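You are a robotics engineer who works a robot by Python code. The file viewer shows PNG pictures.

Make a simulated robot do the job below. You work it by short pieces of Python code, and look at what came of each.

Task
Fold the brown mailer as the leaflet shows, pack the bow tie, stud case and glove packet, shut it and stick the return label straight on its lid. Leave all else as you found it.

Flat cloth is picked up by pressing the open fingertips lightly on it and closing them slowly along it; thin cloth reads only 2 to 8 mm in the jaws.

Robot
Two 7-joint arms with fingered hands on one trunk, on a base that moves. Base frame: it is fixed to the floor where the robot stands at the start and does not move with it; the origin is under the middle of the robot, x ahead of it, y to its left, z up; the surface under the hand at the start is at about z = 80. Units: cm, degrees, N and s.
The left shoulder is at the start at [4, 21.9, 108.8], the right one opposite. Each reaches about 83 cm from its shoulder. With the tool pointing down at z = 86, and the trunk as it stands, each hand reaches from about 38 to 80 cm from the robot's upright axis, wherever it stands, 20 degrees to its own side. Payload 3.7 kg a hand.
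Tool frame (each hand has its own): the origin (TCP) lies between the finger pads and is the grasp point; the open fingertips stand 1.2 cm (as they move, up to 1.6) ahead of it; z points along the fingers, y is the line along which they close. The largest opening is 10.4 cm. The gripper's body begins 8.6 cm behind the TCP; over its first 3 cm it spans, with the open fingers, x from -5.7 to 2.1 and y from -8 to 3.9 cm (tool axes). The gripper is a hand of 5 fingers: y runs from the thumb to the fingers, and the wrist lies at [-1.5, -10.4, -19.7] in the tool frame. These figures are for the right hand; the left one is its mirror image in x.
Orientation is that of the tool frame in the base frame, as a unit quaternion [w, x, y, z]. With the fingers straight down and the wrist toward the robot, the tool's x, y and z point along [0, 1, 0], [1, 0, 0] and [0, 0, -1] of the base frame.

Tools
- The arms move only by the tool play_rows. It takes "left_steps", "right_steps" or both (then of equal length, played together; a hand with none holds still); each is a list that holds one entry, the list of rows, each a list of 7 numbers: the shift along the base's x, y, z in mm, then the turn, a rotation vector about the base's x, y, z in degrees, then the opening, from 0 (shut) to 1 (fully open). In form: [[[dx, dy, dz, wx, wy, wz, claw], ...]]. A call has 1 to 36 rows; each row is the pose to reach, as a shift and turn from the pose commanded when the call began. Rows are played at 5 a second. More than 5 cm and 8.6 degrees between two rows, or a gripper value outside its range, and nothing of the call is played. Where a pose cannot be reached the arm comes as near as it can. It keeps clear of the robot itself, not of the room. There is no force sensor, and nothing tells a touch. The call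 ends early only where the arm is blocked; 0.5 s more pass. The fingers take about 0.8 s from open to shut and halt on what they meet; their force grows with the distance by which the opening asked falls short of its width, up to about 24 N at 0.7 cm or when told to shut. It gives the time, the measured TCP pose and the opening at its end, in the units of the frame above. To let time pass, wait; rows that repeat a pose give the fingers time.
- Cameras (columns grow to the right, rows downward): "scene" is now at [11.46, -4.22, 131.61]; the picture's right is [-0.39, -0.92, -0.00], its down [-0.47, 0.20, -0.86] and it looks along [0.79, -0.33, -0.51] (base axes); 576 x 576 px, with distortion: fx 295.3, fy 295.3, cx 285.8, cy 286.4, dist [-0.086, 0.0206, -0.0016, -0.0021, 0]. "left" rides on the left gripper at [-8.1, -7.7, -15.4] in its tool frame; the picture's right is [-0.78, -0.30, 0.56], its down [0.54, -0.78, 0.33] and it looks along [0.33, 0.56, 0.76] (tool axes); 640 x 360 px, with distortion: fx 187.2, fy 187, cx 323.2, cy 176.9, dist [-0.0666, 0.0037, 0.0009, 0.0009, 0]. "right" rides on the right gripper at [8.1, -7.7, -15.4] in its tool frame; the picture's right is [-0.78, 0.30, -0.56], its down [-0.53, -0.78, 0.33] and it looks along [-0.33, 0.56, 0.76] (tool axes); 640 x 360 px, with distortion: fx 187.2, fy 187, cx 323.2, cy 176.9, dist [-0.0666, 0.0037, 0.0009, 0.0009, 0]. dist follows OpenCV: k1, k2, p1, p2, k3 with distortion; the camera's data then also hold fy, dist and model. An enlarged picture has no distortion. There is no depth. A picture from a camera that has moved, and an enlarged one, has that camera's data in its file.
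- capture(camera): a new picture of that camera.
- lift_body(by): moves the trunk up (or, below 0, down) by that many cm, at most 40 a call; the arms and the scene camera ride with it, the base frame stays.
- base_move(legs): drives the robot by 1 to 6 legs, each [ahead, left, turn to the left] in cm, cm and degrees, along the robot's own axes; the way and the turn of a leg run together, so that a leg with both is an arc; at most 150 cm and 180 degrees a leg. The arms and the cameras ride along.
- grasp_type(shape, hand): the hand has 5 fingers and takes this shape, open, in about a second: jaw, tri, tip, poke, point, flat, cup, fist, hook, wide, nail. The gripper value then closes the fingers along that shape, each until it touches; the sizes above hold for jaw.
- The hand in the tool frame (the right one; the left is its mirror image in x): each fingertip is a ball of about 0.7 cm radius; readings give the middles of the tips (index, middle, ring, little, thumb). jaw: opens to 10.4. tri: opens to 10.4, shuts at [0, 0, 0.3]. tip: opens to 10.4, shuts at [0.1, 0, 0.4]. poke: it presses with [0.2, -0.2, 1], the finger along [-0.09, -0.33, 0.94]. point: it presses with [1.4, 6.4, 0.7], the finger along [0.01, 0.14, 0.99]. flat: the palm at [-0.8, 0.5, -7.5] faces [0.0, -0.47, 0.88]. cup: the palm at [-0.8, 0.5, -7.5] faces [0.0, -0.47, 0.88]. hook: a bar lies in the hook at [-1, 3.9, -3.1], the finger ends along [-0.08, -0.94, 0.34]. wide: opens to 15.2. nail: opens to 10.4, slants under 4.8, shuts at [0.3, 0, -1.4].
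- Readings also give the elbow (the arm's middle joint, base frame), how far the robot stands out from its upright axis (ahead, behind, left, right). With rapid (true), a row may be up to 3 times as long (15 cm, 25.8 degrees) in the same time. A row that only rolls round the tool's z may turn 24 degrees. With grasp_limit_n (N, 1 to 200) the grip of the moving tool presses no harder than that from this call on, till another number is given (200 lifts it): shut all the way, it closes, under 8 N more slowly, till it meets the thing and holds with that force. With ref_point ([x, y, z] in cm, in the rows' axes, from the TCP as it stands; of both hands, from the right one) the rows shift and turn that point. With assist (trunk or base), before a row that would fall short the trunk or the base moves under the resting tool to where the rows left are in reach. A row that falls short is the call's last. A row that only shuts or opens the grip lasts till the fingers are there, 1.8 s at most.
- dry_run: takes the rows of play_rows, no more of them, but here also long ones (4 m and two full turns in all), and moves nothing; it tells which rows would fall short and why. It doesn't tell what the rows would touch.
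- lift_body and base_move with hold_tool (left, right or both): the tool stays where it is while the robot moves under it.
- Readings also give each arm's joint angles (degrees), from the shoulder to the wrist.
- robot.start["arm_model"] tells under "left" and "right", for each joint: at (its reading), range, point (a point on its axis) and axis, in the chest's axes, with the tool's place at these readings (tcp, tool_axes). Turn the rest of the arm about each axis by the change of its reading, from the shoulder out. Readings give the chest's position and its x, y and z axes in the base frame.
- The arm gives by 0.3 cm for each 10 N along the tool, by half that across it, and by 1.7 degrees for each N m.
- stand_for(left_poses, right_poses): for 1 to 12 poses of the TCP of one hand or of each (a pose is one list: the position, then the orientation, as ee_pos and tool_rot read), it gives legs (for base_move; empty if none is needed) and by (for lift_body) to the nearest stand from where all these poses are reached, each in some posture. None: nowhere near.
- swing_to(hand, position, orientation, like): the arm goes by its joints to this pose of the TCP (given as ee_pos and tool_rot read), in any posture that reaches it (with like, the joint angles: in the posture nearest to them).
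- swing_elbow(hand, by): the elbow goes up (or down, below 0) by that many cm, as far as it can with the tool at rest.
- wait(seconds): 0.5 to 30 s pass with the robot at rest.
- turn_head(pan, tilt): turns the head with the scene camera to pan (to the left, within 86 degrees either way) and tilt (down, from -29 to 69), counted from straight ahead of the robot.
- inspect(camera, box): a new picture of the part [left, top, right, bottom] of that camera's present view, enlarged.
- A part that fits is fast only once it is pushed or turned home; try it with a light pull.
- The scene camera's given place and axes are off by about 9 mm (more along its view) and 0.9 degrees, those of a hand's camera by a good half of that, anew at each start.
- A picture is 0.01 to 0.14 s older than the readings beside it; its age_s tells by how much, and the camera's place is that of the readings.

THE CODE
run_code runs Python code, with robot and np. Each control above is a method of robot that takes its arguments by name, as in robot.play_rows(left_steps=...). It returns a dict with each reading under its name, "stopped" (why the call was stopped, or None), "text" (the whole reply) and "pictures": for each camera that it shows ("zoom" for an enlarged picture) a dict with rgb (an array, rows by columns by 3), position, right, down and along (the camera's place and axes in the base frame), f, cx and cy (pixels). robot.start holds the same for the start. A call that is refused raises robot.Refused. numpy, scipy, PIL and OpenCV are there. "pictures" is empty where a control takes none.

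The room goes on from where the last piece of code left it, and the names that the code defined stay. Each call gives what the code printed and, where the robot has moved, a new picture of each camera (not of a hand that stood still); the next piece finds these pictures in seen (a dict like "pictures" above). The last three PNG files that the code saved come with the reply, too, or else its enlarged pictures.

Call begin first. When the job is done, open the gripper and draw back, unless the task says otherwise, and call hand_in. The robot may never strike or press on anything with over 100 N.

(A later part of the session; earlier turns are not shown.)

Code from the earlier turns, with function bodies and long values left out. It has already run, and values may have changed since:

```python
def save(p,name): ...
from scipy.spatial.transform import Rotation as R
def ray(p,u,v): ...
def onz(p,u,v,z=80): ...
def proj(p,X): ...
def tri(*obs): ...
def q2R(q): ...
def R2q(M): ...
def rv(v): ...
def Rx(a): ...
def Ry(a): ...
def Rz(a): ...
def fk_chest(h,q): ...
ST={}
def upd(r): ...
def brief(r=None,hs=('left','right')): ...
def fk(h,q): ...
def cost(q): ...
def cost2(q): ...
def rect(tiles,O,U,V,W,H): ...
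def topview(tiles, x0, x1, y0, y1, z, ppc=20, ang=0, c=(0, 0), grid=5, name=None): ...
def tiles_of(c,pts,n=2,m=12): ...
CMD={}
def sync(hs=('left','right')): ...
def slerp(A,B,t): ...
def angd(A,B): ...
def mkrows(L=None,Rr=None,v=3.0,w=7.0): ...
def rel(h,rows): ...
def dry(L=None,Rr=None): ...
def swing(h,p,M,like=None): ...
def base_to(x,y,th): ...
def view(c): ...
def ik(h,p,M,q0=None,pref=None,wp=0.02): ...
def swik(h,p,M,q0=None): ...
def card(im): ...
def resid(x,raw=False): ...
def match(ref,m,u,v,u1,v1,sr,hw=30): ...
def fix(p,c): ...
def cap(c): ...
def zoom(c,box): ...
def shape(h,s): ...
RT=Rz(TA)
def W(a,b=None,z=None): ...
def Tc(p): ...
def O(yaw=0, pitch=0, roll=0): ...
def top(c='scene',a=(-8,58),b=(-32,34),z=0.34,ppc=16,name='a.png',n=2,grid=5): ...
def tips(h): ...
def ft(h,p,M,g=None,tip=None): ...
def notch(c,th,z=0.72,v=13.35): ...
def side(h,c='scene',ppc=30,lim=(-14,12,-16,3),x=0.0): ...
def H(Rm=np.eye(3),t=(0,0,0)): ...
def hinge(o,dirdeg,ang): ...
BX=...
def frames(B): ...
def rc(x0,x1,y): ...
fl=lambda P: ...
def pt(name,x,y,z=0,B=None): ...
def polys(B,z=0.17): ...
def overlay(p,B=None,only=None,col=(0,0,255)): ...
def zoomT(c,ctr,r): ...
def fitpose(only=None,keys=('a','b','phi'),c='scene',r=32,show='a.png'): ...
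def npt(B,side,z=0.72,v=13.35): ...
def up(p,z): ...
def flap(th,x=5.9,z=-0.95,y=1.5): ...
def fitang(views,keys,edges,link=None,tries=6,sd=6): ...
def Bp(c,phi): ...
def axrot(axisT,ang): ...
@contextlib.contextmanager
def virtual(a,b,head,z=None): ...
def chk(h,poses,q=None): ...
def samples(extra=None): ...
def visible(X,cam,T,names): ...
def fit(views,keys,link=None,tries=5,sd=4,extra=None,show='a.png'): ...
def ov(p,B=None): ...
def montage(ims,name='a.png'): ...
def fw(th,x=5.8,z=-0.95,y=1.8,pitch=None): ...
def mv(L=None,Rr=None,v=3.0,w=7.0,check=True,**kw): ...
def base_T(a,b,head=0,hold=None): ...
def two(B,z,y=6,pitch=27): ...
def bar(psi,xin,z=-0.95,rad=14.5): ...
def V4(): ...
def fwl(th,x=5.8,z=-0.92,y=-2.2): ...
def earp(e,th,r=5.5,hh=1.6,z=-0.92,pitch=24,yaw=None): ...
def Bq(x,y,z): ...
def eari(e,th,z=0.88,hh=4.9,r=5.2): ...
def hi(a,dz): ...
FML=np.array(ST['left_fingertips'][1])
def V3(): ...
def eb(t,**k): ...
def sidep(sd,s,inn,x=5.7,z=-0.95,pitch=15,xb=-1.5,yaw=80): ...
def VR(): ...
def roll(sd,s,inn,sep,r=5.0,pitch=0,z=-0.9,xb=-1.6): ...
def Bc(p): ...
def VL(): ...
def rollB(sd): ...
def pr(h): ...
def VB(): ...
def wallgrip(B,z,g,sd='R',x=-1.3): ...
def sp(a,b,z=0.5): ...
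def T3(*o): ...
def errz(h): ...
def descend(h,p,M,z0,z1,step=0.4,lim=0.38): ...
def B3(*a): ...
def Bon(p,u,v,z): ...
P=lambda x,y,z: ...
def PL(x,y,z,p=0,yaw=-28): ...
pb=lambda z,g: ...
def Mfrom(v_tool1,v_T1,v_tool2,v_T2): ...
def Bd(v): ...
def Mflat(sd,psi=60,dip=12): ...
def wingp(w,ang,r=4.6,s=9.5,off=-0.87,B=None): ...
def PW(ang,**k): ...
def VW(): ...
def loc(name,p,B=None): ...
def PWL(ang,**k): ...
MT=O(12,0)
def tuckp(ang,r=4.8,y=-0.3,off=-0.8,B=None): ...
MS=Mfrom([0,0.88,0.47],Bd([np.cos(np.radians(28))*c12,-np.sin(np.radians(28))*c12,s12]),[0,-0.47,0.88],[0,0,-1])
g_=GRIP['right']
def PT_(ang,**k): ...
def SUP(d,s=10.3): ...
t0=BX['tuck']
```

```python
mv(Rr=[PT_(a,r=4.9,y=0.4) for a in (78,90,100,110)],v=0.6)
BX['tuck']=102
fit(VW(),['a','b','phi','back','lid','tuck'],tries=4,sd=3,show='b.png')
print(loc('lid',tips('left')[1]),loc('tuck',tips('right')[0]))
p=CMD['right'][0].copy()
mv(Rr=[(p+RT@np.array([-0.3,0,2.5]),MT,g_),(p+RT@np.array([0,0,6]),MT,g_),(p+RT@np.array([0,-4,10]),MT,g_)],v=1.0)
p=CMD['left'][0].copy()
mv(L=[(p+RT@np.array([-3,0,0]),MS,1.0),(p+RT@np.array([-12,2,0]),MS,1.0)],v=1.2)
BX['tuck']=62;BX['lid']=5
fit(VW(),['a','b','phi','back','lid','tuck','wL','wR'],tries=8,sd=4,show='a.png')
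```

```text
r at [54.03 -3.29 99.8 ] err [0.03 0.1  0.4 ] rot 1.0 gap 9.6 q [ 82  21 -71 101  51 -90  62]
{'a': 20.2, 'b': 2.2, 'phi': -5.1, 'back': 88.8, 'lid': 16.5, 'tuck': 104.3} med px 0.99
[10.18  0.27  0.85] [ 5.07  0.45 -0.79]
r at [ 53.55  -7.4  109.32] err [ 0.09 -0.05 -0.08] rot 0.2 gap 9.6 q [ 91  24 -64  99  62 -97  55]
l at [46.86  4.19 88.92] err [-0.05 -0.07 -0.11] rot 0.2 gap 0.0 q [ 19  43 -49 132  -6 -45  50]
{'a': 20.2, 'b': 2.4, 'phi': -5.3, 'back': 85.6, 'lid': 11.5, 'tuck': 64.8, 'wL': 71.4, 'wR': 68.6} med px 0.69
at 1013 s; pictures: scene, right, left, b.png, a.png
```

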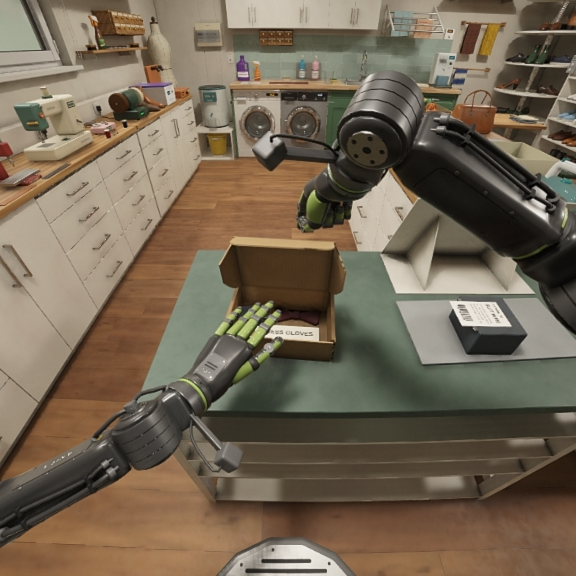

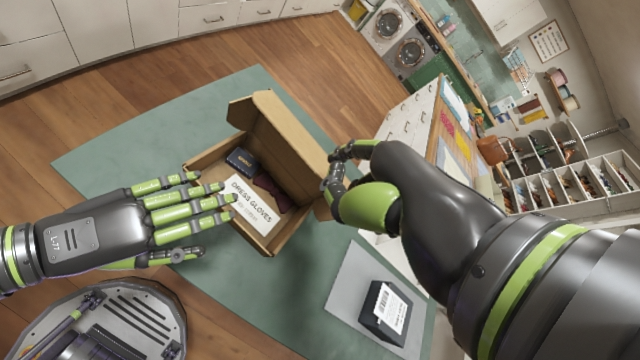

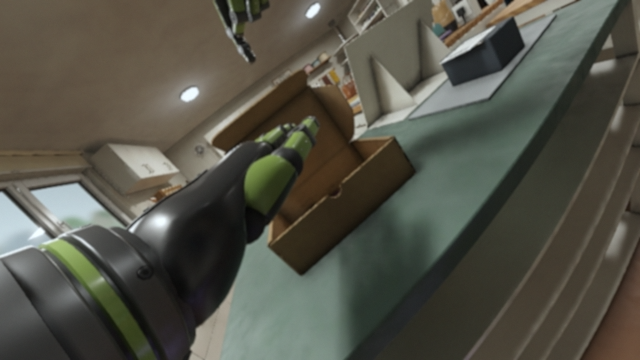

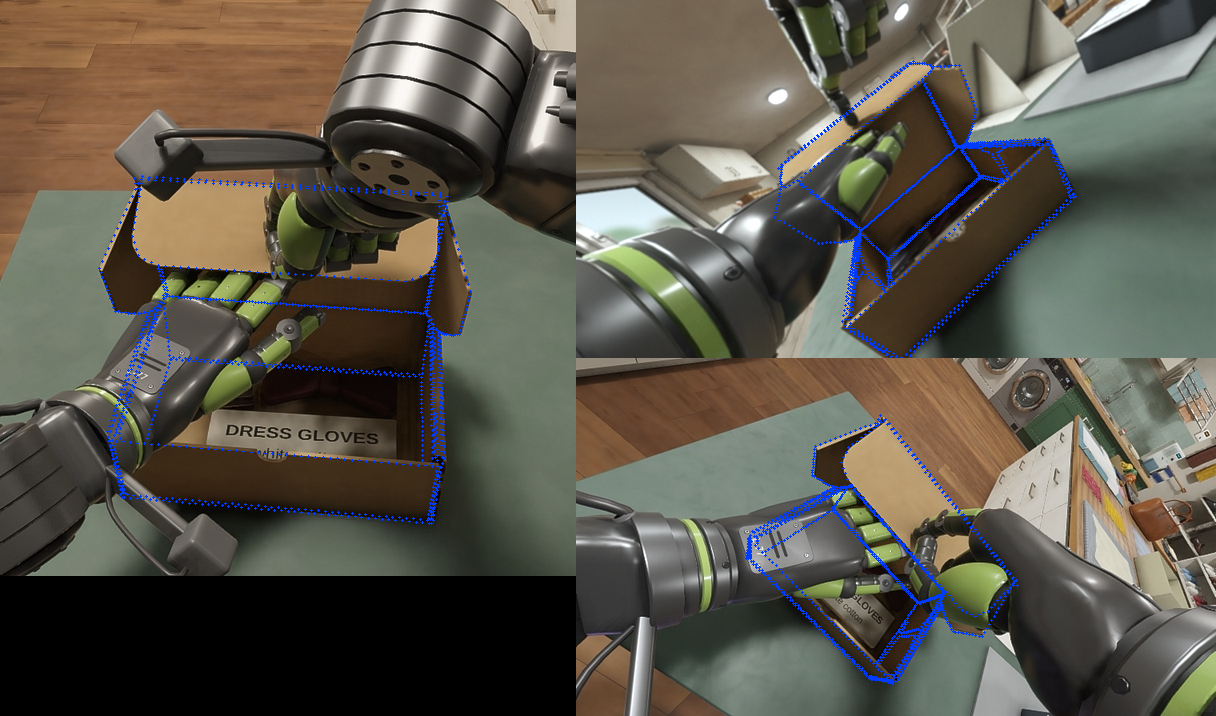

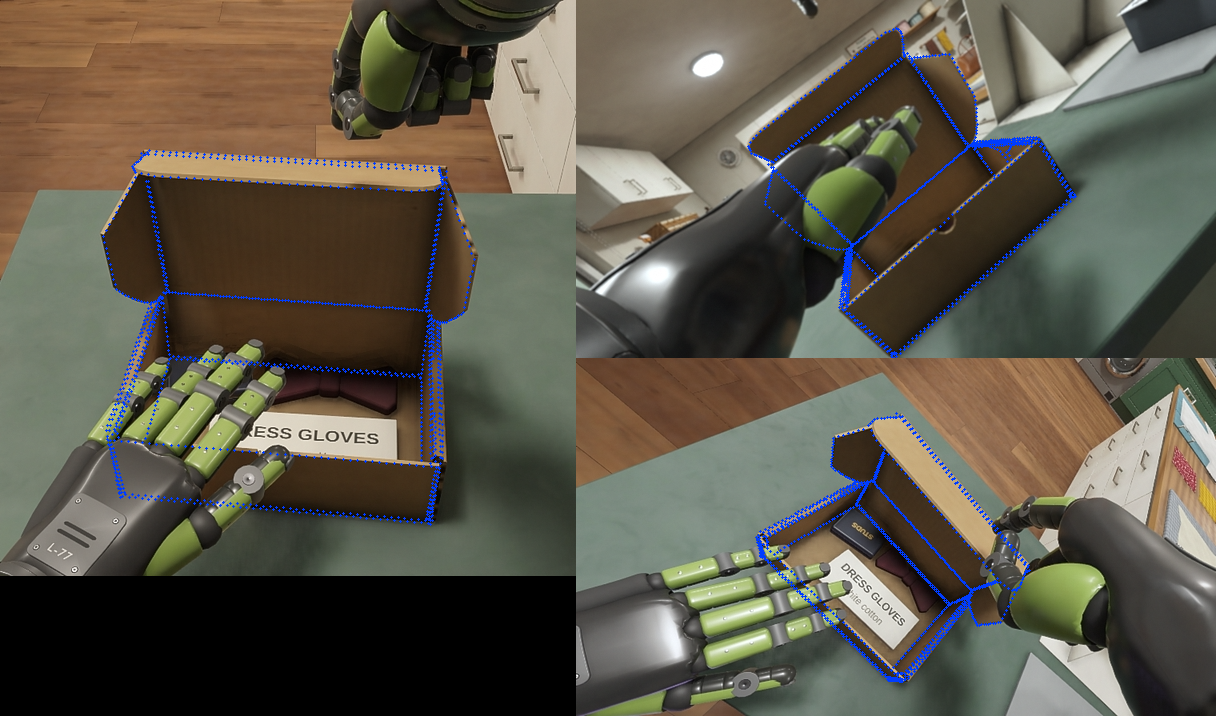

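```python
def lidax(B):
    o=pt('lid',0,0,0,B);return o,pt('lid',1,0,0,B)-o,pt('lid',0,1,0,B)-o,pt('lid',0,0,1,B)-o
def CG(h,lid=None,out=0,dd=0,ds=0,g=0.39,roll=35,B=None):
    B=dict(B or BX)
    if lid is not None: B['lid']=lid
    o,s_,y_,d_=lidax(B); sg=1 if h=='left' else -1
    th=o+(10.5+ds)*s_+sg*(11.05+out)*y_+(4.3+dd)*d_
    yt=-0.92*d_-0.39*sg*y_; yt/=np.linalg.norm(yt)
    yo=-0.39*d_+0.92*sg*y_; yo/=np.linalg.norm(yo)
    zt=-np.cos(np.radians(roll))*yo-np.sin(np.radians(roll))*s_
    M_=RT@np.stack([np.cross(yt,zt),yt,zt],1)
    return (W(th)-M_@np.array([0,-2.77,0.33]),M_,g)
with virtual(-34,2,0,None) if False else __import__('contextlib').nullcontext():
    for h in ('left','right'):
        chk(h,[CG(h,out=6)[:2],CG(h)[:2],CG(h,35)[:2],CG(h,58)[:2],CG(h,58,out=6)[:2]],np.array([50,55,-50,90,120,-60,10.]))
print(ST['left_joint angles'],ST['right_joint angles'])
```

```text
l [ 79  16 -15  10  83 -85 -30] 0.07 0.2 elbow [-4. 31. 30.] wrist [24. 38. 28.]
l [ 67   6  10  34  58 -89 -18] 0.0 0.0 elbow [-5. 27. 24.] wrist [24. 32. 28.]
l [ 45   8   7  67  72 -82 -27] 0.0 0.0 elbow [-11.  28.  14.] wrist [17. 33. 23.]
l [ 32   7  11  76  83 -77 -53] 0.0 0.0 elbow [-16.  27.   9.] wrist [12. 33. 16.]
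l [ 36  10  18  68  83 -85 -57] 0.0 0.0 elbow [-15.  29.  10.] wrist [12. 39. 16.]
r [ 54  28 -22  64  90 -70   4] 0.0 0.0 elbow [-10. -35.  19.] wrist [ 18. -34.  28.]
r [ 51  14 -10  66  71 -76   7] 0.0 0.0 elbow [ -9. -29.  17.] wrist [ 18. -28.  28.]
r [ 34  14  -5  87  72 -64  -9] 0.0 0.0 elbow [-15. -29.  10.] wrist [ 11. -27.  23.]
r [ 21  12  -2  94  81 -54 -40] 0.0 0.0 elbow [-21. -28.   6.] wrist [  6. -26.  16.]
r [ 20  13   8  92  85 -63 -44] 0.0 0.0 elbow [-22. -28.   6.] wrist [  6. -32.  16.]
[18.9, 43.3, -49.3, 132.4, -6.5, -45.2, 50.1] [91.4, 24.0, -63.7, 98.5, 62.5, -97.0, 54.7]
at 1013 s; pictures: none, as the robot has not moved
```

```python
mv(L=[ft('left',(14,25,24),Mflat('left',45,20),tip=FML,g=1.0)],Rr=[(W(13,-22,28),O(35,10),g_)],v=3,w=8)
shape('left','jaw'); shape('right','jaw')
base_T(-33.6,2.3,-3)
print({h:Tc(CMD[h][0]).round(1) for h in CMD})
mv(L=[CG('left',out=9,dd=0,ds=3)],Rr=[CG('right',out=9,dd=0,ds=3)],v=2.5,w=8)
mv(L=[CG('left',out=4.5,dd=-0.6)],Rr=[CG('right',out=4.5,dd=-0.6)],v=2,w=8)
fit(VW(),['a','b','phi','back','lid','tuck','wL','wR'],tries=4,sd=2,show='a.png')
for h in ('left','right'): print(h,[loc('lid',t).tolist() for t in tips(h)])
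```

```text
l at [ 48.05  24.17 107.73] err [-0.08  0.1  -0.1 ] rot 0.3 gap 0.0 q [ 45  75 -39  94 146 -68  26]
r at [ 50.56 -25.2  108.15] err [0.03 0.02 0.15] rot 0.3 gap 9.6 q [ 75  59 -49 107  83 -73  10]
left jaw 9.81 [[-0.66, 6.12, 0.21], [1.09, 6.21, 0.39], [2.81, 6.26, 0.03], [4.56, 5.98, -2.1], [-0.92, -5.43, 0.39]]
right jaw 9.49 [[0.62, 5.9, 0.32], [-1.12, 5.09, 0.6], [-2.68, 5.51, 0.04], [-4.45, 4.63, -1.47], [0.17, -5.5, 0.34]]
base None [-33.62   2.58] -2.9
{'left': array([10.3, 26.2, 27.9]), 'right': array([ 16.5, -22.7,  27.8])}
l at [ 69.72  15.55 100.73] err [-0.15 -0.06 -0.15] rot 0.4 gap 4.35 q [ 65  43 -45  59 118 -72  -8]
r at [ 61.2  -21.85 100.97] err [-0.02 -0.01  0.09] rot 0.3 gap 4.22 q [ 58  45 -42  76 110 -62   7]
l at [69.67 10.94 97.81] err [-0.13 -0.07 -0.17] rot 0.2 gap 4.04 q [ 62  38 -46  60 116 -67  -7]
r at [ 63.22 -17.6   98.14] err [0.05 0.07 0.16] rot 0.2 gap 4.11 q [ 58  39 -45  75 107 -56   7]
{'a': 20.2, 'b': 2.3, 'phi': -5.3, 'back': 87.1, 'lid': 8.1, 'tuck': 66.3, 'wL': 68.0, 'wR': 67.2} med px 0.95
left [[10.8, 13.07, -0.87], [9.35, 13.97, -1.37], [8.22, 15.07, -1.91], [7.77, 16.76, -2.92], [10.22, 15.57, 4.0]]
right [[11.08, -12.85, -1.13], [9.69, -13.72, -1.55], [8.69, -14.93, -2.07], [8.18, -16.59, -3.0], [10.61, -15.37, 3.83]]
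at 1023 s; pictures: scene, right, left, a.png
```

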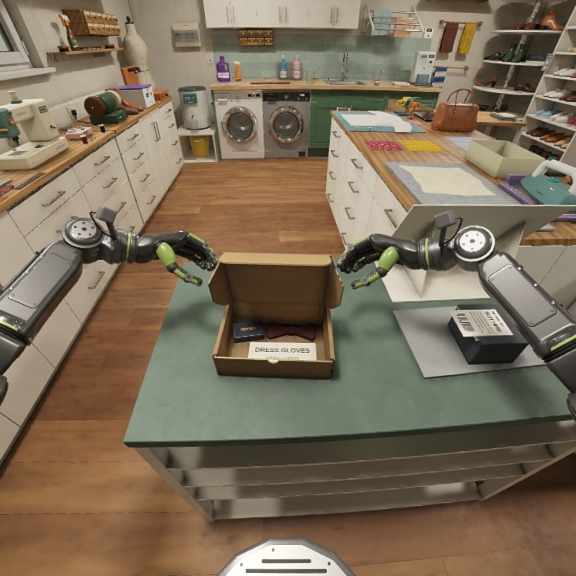

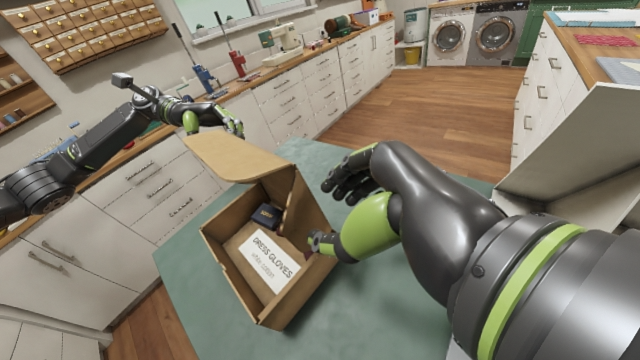

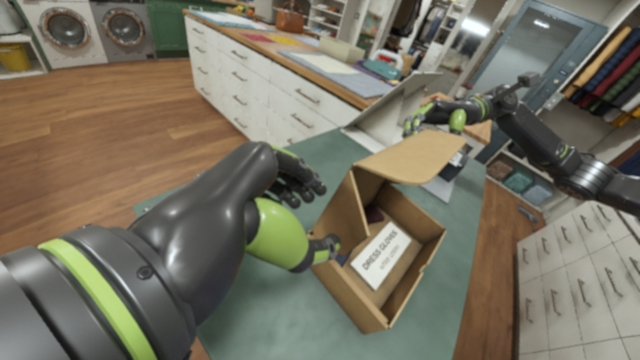

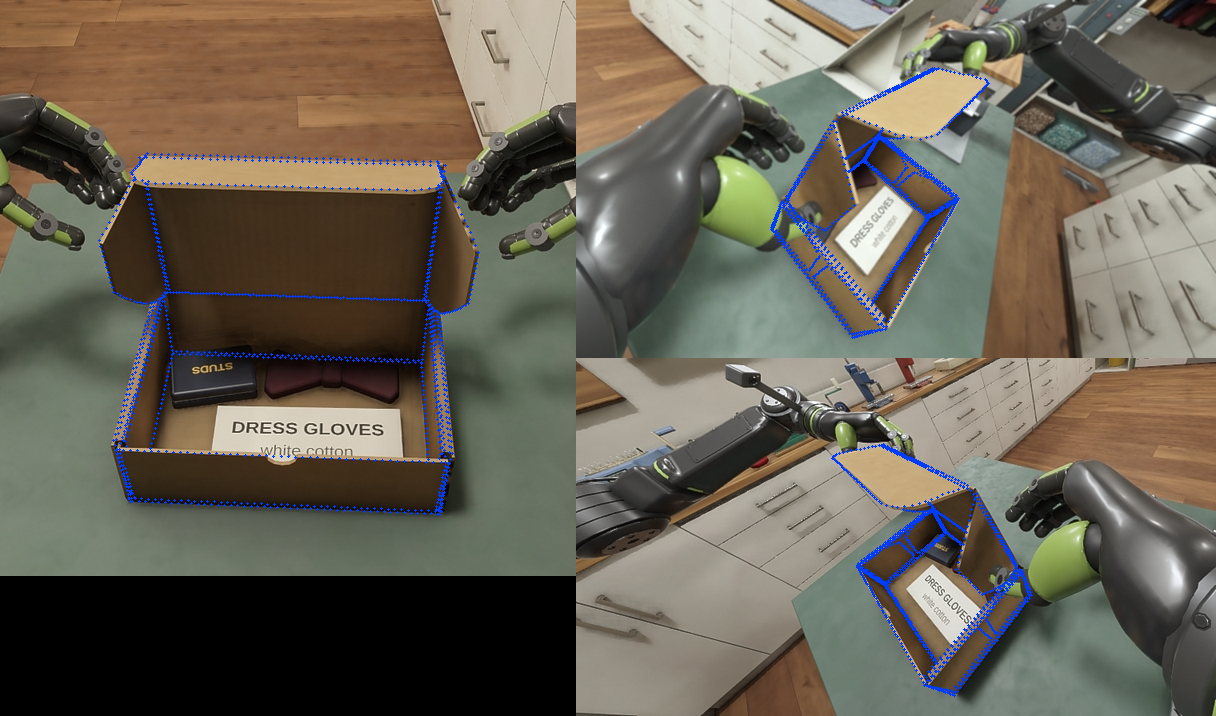

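```python
mv(L=[CG('left',out=3.5,dd=-0.6),CG('left',out=0.8,dd=-0.5),CG('left',out=0,dd=-0.15),None],Rr=[CG('right',out=3.5,dd=-0.6),CG('right',out=0.8,dd=-0.5),CG('right',out=0,dd=-0.15),None],v=0.6)
BX['wL']=BX['wR']=93
fit(VW(),['a','b','phi','back','lid','tuck','wL','wR'],tries=4,sd=2,show='a.png')
for h in ('left','right'): print(h,[loc('lid',t).tolist() for t in tips(h)])
```

```text
l at [68.44  6.65 97.95] err [-0.04  0.05 -0.07] rot 0.2 gap 3.85 q [ 62  36 -48  65 113 -63   0]
r at [ 63.91 -13.49  97.99] err [ 0.02 -0.18 -0.03] rot 0.2 gap 4.12 q [ 59  36 -48  76 103 -54  14]
{'a': 20.2, 'b': 2.2, 'phi': -5.1, 'back': 90.1, 'lid': 3.5, 'tuck': 72.2, 'wL': 94.8, 'wR': 95.3} med px 0.96
left [[10.87, 8.65, -0.83], [9.42, 9.55, -1.32], [8.29, 10.65, -1.87], [7.84, 12.34, -2.89], [10.19, 11.14, 4.14]]
right [[10.87, -8.65, -1.0], [9.48, -9.52, -1.42], [8.48, -10.72, -1.94], [7.95, -12.38, -2.86], [10.4, -11.15, 3.97]]
at 1025 s; pictures: scene, right, left, a.png
```

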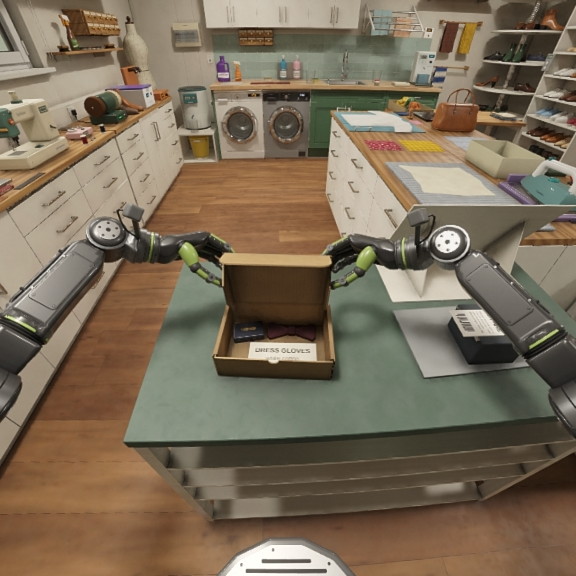

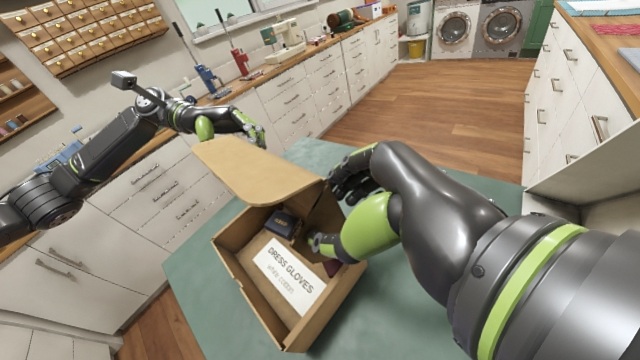

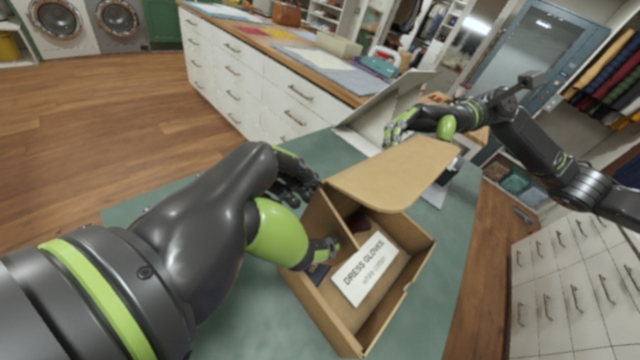

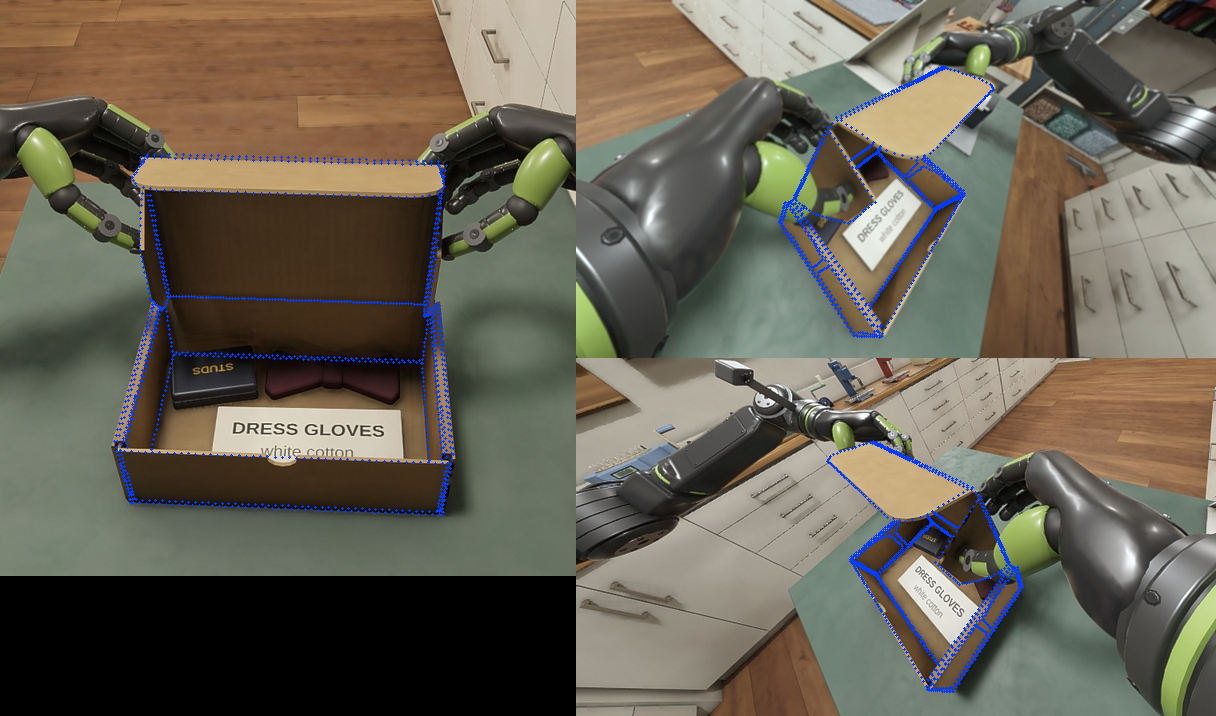

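```python
B_=dict(BX)
angs=[8,14,20,26,32]
mv(L=[CG('left',a,ds=-0.02*a,B=B_) for a in angs],Rr=[CG('right',a,ds=-0.02*a,B=B_) for a in angs],v=0.6,w=3)
BX['lid']=31
fit(VW(),['a','b','phi','back','lid','tuck','wL','wR'],tries=6,sd=3,show='a.png')
for h in ('left','right'): print(h,[loc('lid',t).tolist() for t in tips(h)])
```

```text
l at [63.67  7.64 95.14] err [-0.17  0.03 -0.02] rot 0.4 gap 4.02 q [ 41  45 -38  89 115 -43 -23]
r at [ 59.27 -12.53  95.18] err [-0.03 -0.21  0.02] rot 0.3 gap 4.22 q [ 41  44 -42  97  99 -32  -6]
{'a': 19.6, 'b': 2.1, 'phi': -5.1, 'back': 95.8, 'lid': 21.1, 'tuck': 74.8, 'wL': 92.8, 'wR': 92.4} med px 0.75
left [[9.85, 8.58, -0.75], [8.45, 9.6, -1.18], [7.36, 10.69, -1.79], [6.97, 12.38, -2.84], [8.95, 11.23, 4.33]]
right [[9.85, -8.6, -0.86], [8.41, -9.47, -1.38], [7.44, -10.67, -1.96], [6.97, -12.33, -2.92], [8.93, -11.21, 4.18]]
at 1028 s; pictures: scene, right, left, a.png
```

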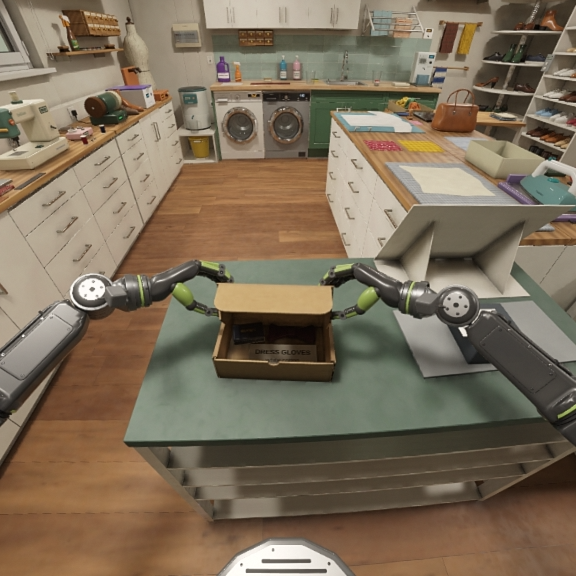

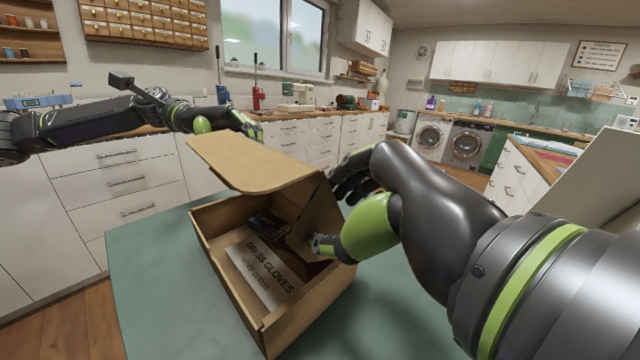

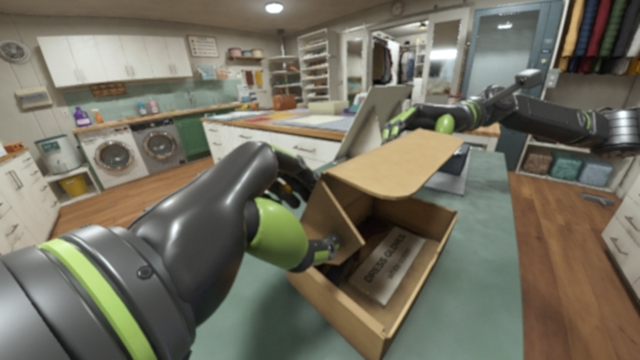

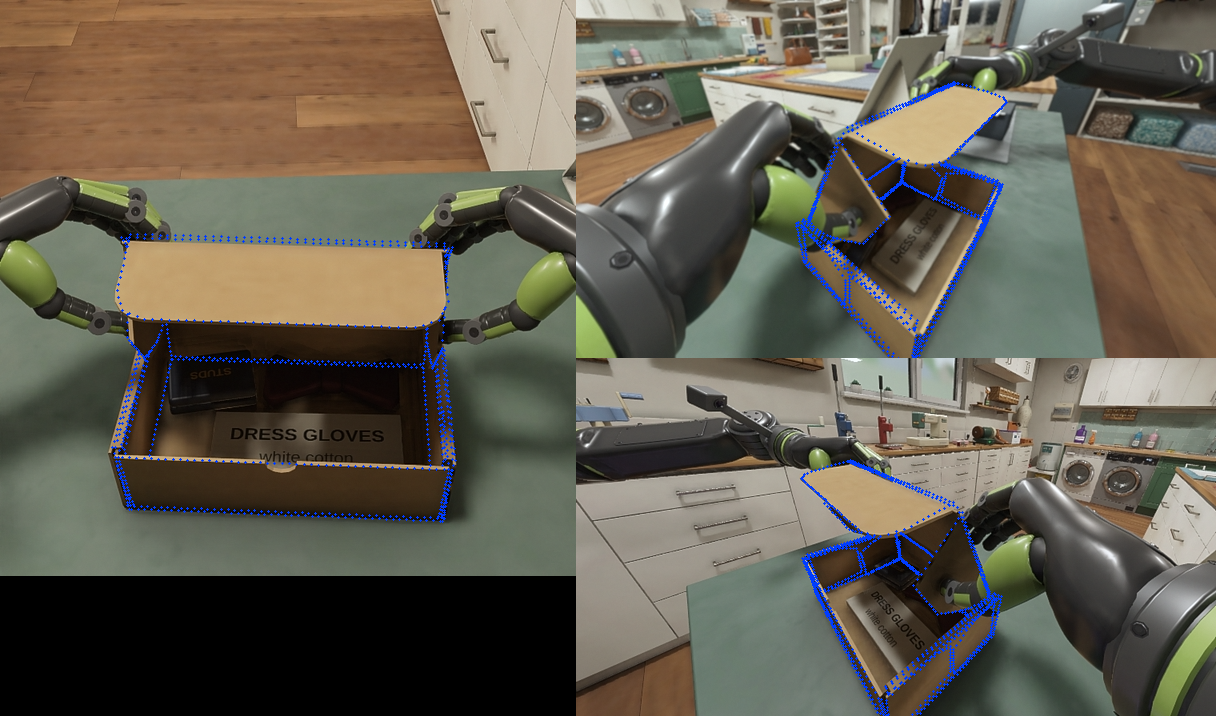

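```python
montage([zoomT('left',Bq(4,10.8,8),6),zoomT('right',Bq(4,-10.8,8),6),zoomT('scene',Bq(3,10,8),6),zoomT('scene',Bq(3,-10,8),6)],'m.png')
```

```text
at 1028 s; pictures: m.png
```

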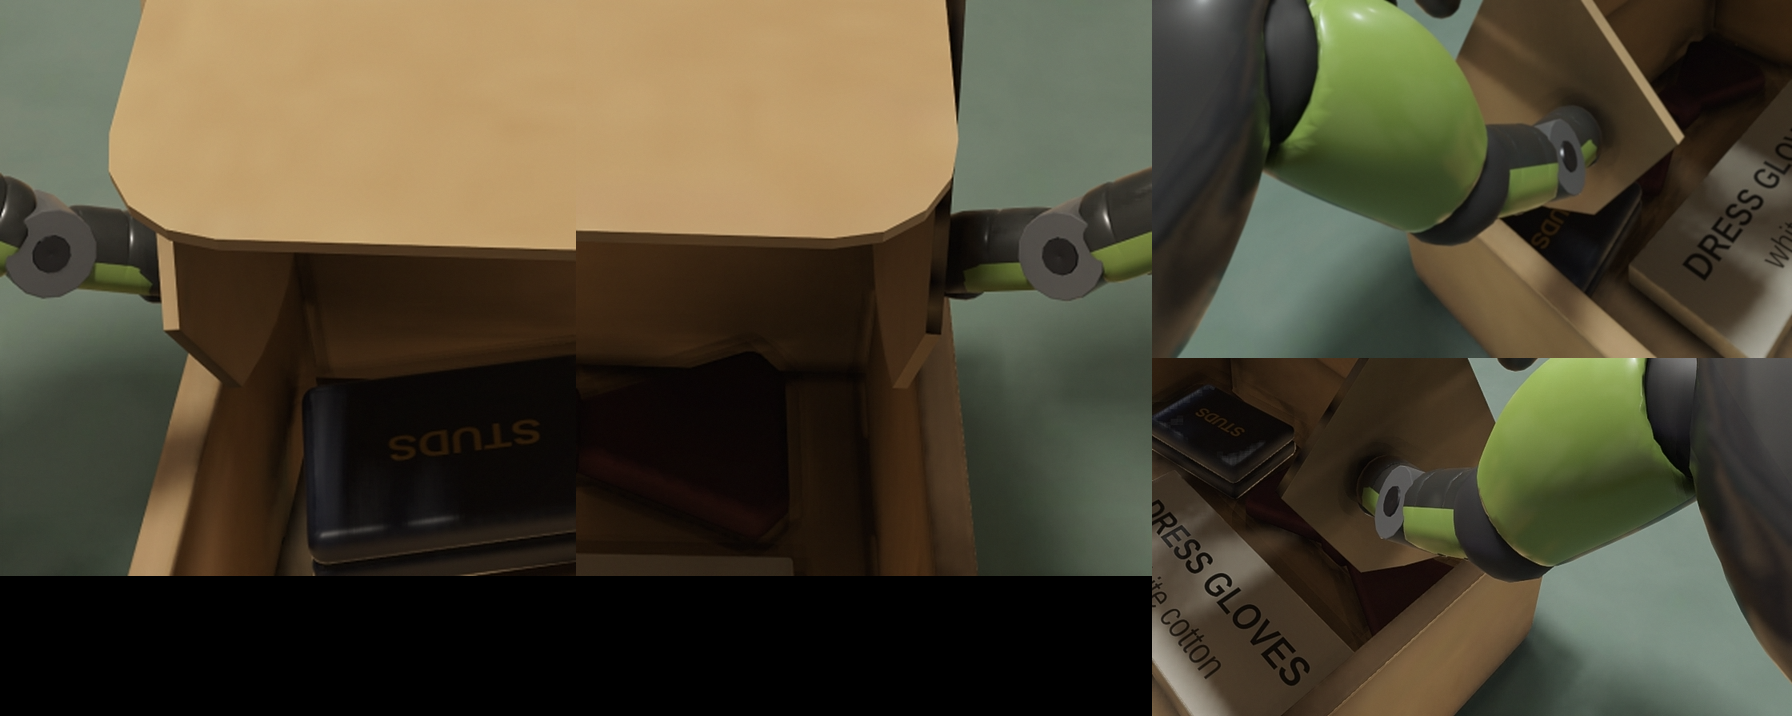

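```python
B_=dict(BX)
angs=[25,30,35,40,45,49]
f=lambda a: -1.2+ (a-25)/24*0.9
mv(L=[CG('left',a,ds=f(a),B=B_) for a in angs],Rr=[CG('right',a,ds=f(a),B=B_) for a in angs],v=0.6,w=3)
BX['lid']=48
fit(VW(),['a','b','phi','back','lid','tuck','wL','wR'],tries=6,sd=3,show='a.png')
for h in ('left','right'): print(h,[loc('lid',t).tolist() for t in tips(h)], Bc(tips(h)[4]).round(2))
```

```text
l at [59.79  8.46 91.96] err [-0.17  0.11 -0.17] rot 0.4 gap 4.2 q [ 20  41 -23  97 122 -38 -57]
r at [ 55.53 -11.61  92.16] err [ 0.1  -0.04  0.03] rot 0.2 gap 3.64 q [ 19  40 -28 105 108 -26 -45]
{'a': 18.1, 'b': 2.3, 'phi': -4.1, 'back': 93.9, 'lid': 47.5, 'tuck': 70.8, 'wL': 96.4, 'wR': 93.8} med px 0.81
left [[9.61, 8.51, -0.59], [8.11, 9.44, -1.1], [6.98, 10.51, -1.69], [6.51, 12.18, -2.73], [8.79, 11.14, 4.36]] [-2.64 11.14  9.59]
right [[9.71, -8.69, -0.6], [8.3, -9.65, -0.85], [7.26, -10.96, -1.09], [6.71, -12.71, -1.98], [9.01, -10.99, 3.74]] [ -2.41 -10.99  10.21]
at 1031 s; pictures: scene, right, left, a.png
```

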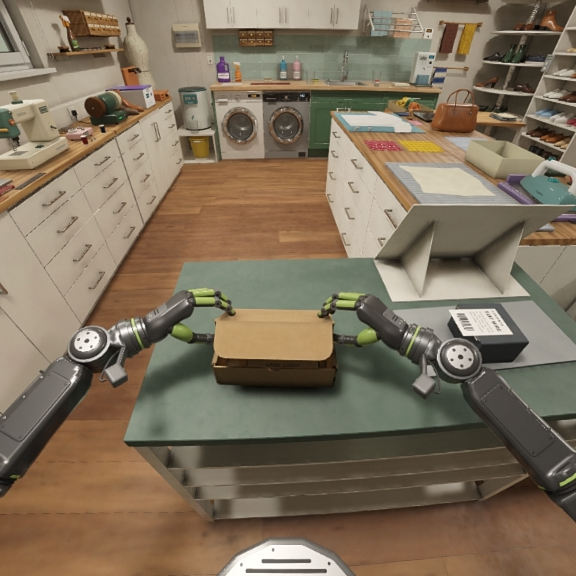

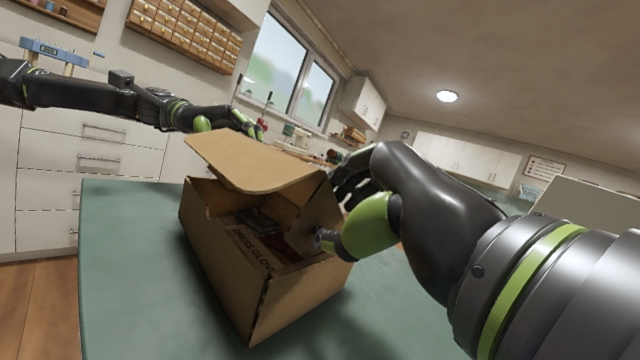

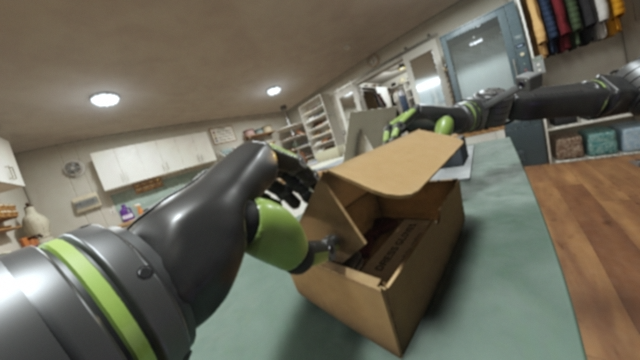

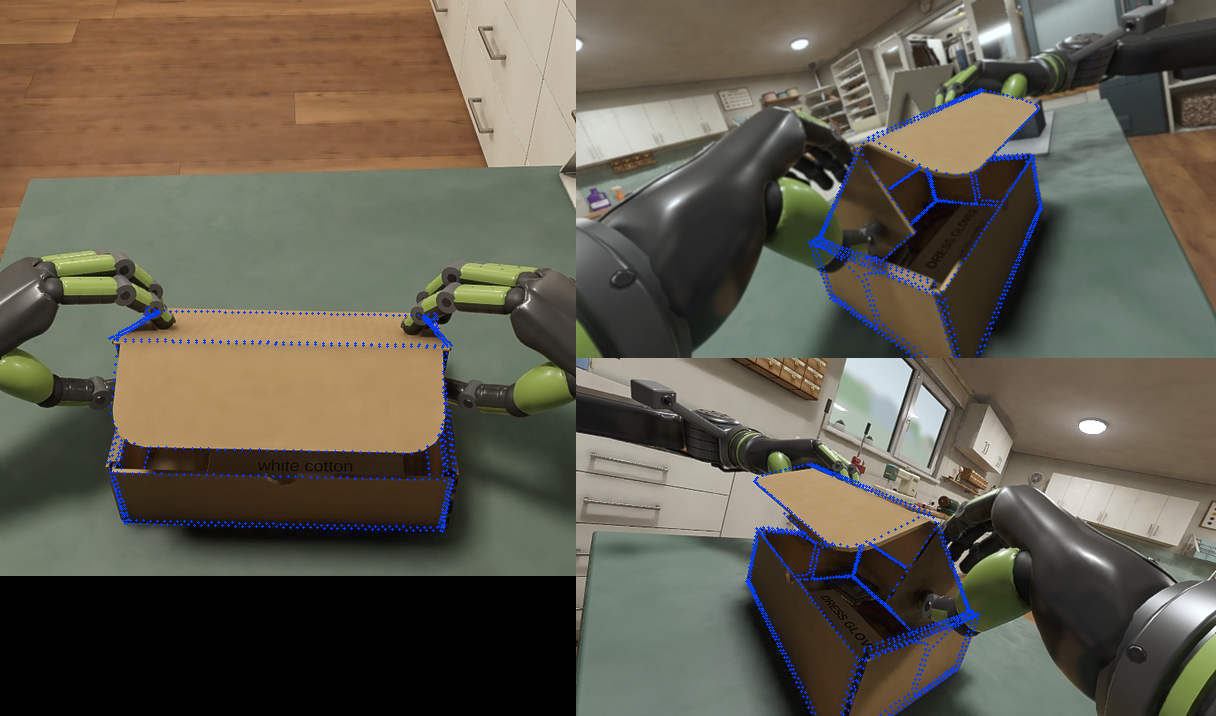

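```python
pL,ML_=CMD['left'][0].copy(),CMD['left'][1].copy(); pR,MR_=CMD['right'][0].copy(),CMD['right'][1].copy()
yB=RT@Bd([0,1,0])
mv(L=[(pL+0.7*yB,ML_,0.39),(pL+0.7*yB,ML_,0.39)],Rr=[(pR-0.8*yB,MR_,0.39),(pR-5*yB+[0,0,1.0],MR_,0.39)],v=0.8)
def TG(theta_lid=None,tau=None,y=4.0,lift=0,r=4.0,sf=12.0,off=0.75,B=None,yaw=0):
    B=dict(B or BX)
    if theta_lid is not None:B['lid']=theta_lid
    if tau is not None:B['tuck']=tau
    o,s_,y_,d_=lidax(B)
    f=pt('lid',sf,y,-0.72-lift,B); th=pt('tuck',r,y,-off,B)
    v=f-th; L_=np.linalg.norm(v); yt=v/L_
    xt=y_; zt=np.cross(xt,yt)
    M_=RT@np.stack([xt,yt,zt],1)
    g=(L_-1.5)/10.4
    return (W((f+th)/2)-M_@np.array([0,0,0.35]),M_,float(np.clip(g,0,1)))
a1=TG(tau=55,lift=1.2)
print(Tc(a1[0]),np.round(RT.T@a1[1],2),a1[2])
chk('right',[hi(a1,6)[:2],a1[:2],TG(tau=108)[:2],TG(68,108)[:2]])
fit(VW(),['a','b','phi','back','lid','tuck','wL','wR'],tries=4,sd=2,show='a.png')
```

```text
l at [59.97  8.95 92.08] err [-0.13 -0.09 -0.05] rot 0.2 gap 4.2 q [ 19  42 -22  97 123 -39 -58]
r at [ 54.45 -16.64  93.15] err [ 0.04 -0.17  0.02] rot 0.2 gap 4.13 q [ 16  43 -21 104 116 -32 -50]
[13.51  6.66 16.74] [[ 0.07  1.    0.03]
 [ 1.   -0.07 -0.  ]
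 [ 0.    0.03 -1.  ]] 0.5635032914375024
r [ 97   8 -84 100  60 -97  90] 0.0 0.0 elbow [  1. -23.  39.] wrist [ 2.  6. 42.]
r [ 87   8 -85 102  49 -97  90] 0.0 0.0 elbow [  1. -23.  33.] wrist [ 2.  6. 36.]
r [  91    5 -104  112   25 -100  111] 0.0 0.0 elbow [  1. -22.  35.] wrist [-4.  6. 28.]
r [ 39   7 -83 109 -44 -96  76] 0.0 0.0 elbow [-11. -22.  10.] wrist [-9.  7. 16.]
{'a': 18.1, 'b': 2.3, 'phi': -3.9, 'back': 89.6, 'lid': 53.6, 'tuck': 64.4, 'wL': 96.5, 'wR': 94.1} med px 0.95
at 1033 s; pictures: scene, right, left, a.png
```

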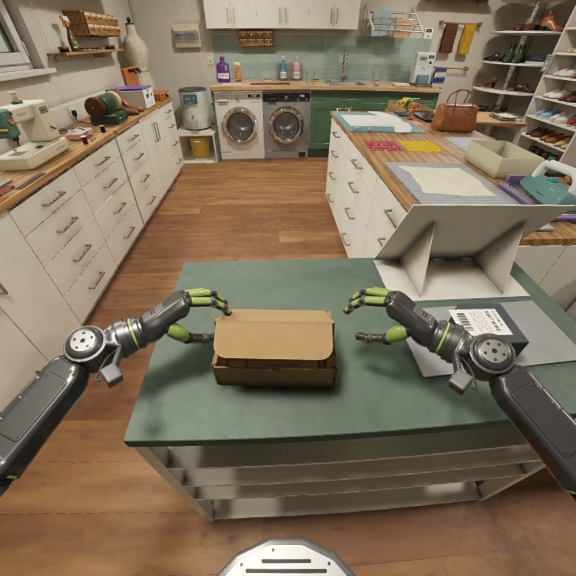

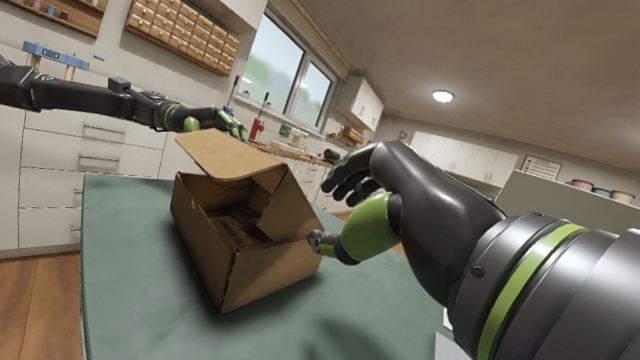

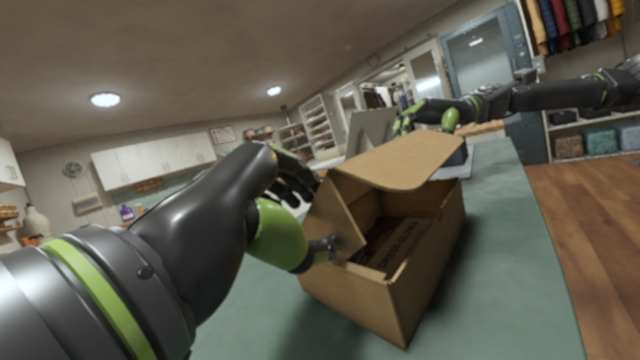

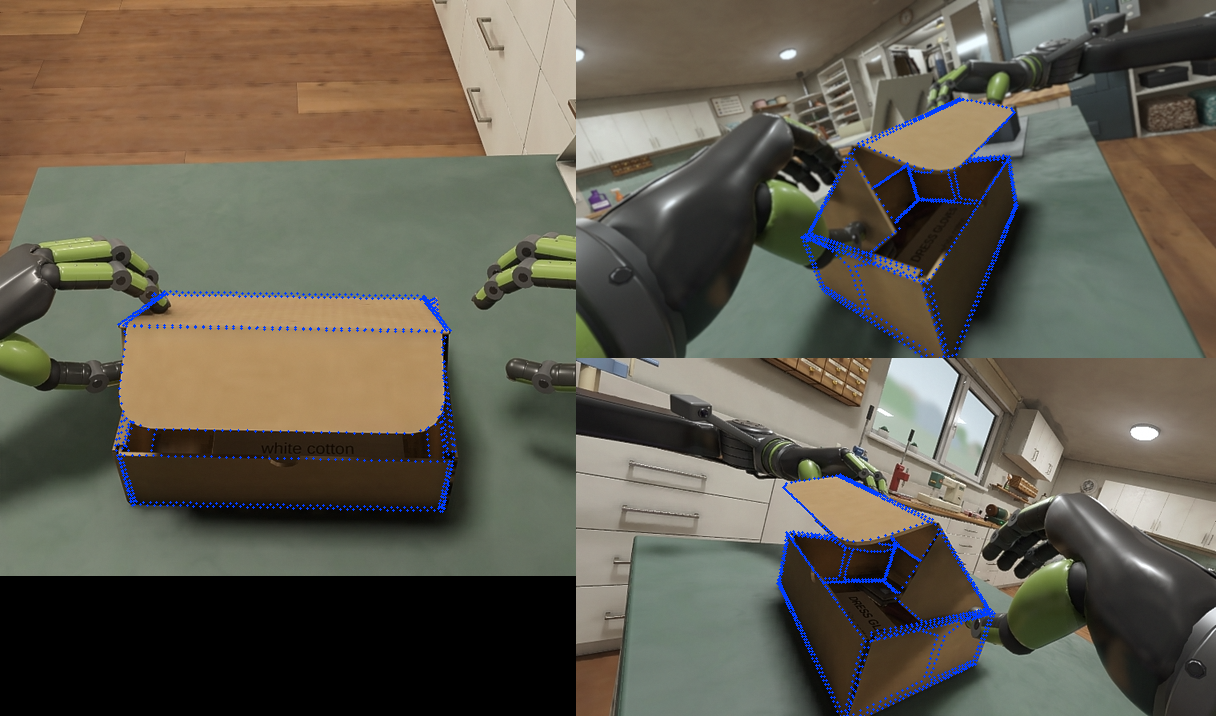

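```python
def TG(theta_lid=None,tau=None,y=3.5,lift=0,r=4.0,sf=12.0,off=0.75,B=None,yaw=38,dg=0):
    B=dict(B or BX)
    if theta_lid is not None:B['lid']=theta_lid
    if tau is not None:B['tuck']=tau
    o,s_,y_,d_=lidax(B)
    f=pt('lid',sf,y,-0.72-lift,B); th=pt('tuck',r,y,-off,B)
    v=f-th; L_=np.linalg.norm(v); yt=v/L_
    xt=y_; zt=np.cross(xt,yt)
    Rd=R.from_rotvec(-d_*np.radians(yaw)).as_matrix()
    Mt=Rd@np.stack([xt,yt,zt],1)
    g=(L_-1.5)/10.4
    c=th+Rd@(v/2)
    M_=RT@Mt
    return (W(c)-M_@np.array([0,0,0.35]),M_,float(np.clip(g+dg,0,1)))
a1=TG(tau=55,lift=1.2)
print(Tc(a1[0]),np.round(RT.T@a1[1],2),a1[2])
chk('right',[hi(a1,6)[:2],a1[:2],TG(tau=108)[:2],TG(71,108)[:2]])
```

```text
[13.41  7.68 16.71] [[-0.44  0.9  -0.02]
 [ 0.82  0.41  0.4 ]
 [ 0.37  0.16 -0.92]] 0.5635032914375024
r [ 64  18 -52 110  51 -78  52] 0.0 0.0 elbow [ -3. -29.  22.] wrist [ 5. -6. 39.]
r [ 44   8 -39 110  37 -84  37] 0.0 0.0 elbow [ -8. -24.  13.] wrist [ 5. -6. 33.]
r [ 19   5 -32 120  14 -59  27] 0.0 0.0 elbow [-19. -22.   5.] wrist [-1. -7. 23.]
r [  5   7 -34 118   5 -30  16] 0.0 0.0 elbow [-27. -23.   3.] wrist [-4. -7. 15.]
at 1033 s; pictures: none, as the robot has not moved
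```

```python
a1=TG(tau=52,lift=1.0)
mv(Rr=[(CMD['right'][0]+RT@np.array([-1,-2,8]),CMD['right'][1],0.5),(a1[0]+RT@np.array([-1,-12,8]),a1[1],a1[2]),hi(a1,5),a1],v=2.2,w=7)
fit(VW(),['a','b','phi','back','lid','tuck'],tries=4,sd=2,show='a.png')
print([loc('lid',t).tolist() for t in tips('right')],loc('tuck',tips('right')[4]))
print([loc('lid',t).tolist() for t in tips('left')])
```

```text
r at [54.99  4.26 96.95] err [0.12 0.06 0.21] rot 0.4 gap 5.65 q [ 66  23 -64 108  53 -68  56]
{'a': 18.1, 'b': 2.3, 'phi': -3.7, 'back': 91.0, 'lid': 50.9, 'tuck': 68.6} med px 1.01
[[13.47, 7.52, -1.75], [12.41, 6.2, -1.71], [11.56, 4.72, -2.17], [11.12, 3.23, -3.14], [17.53, 3.63, 2.67]] [ 3.52  3.63 -1.67]
[[9.94, 9.17, -0.6], [8.43, 10.1, -1.11], [7.29, 11.16, -1.68], [6.81, 12.83, -2.72], [9.11, 11.83, 4.34]]
at 1038 s; pictures: scene, right, a.png
```

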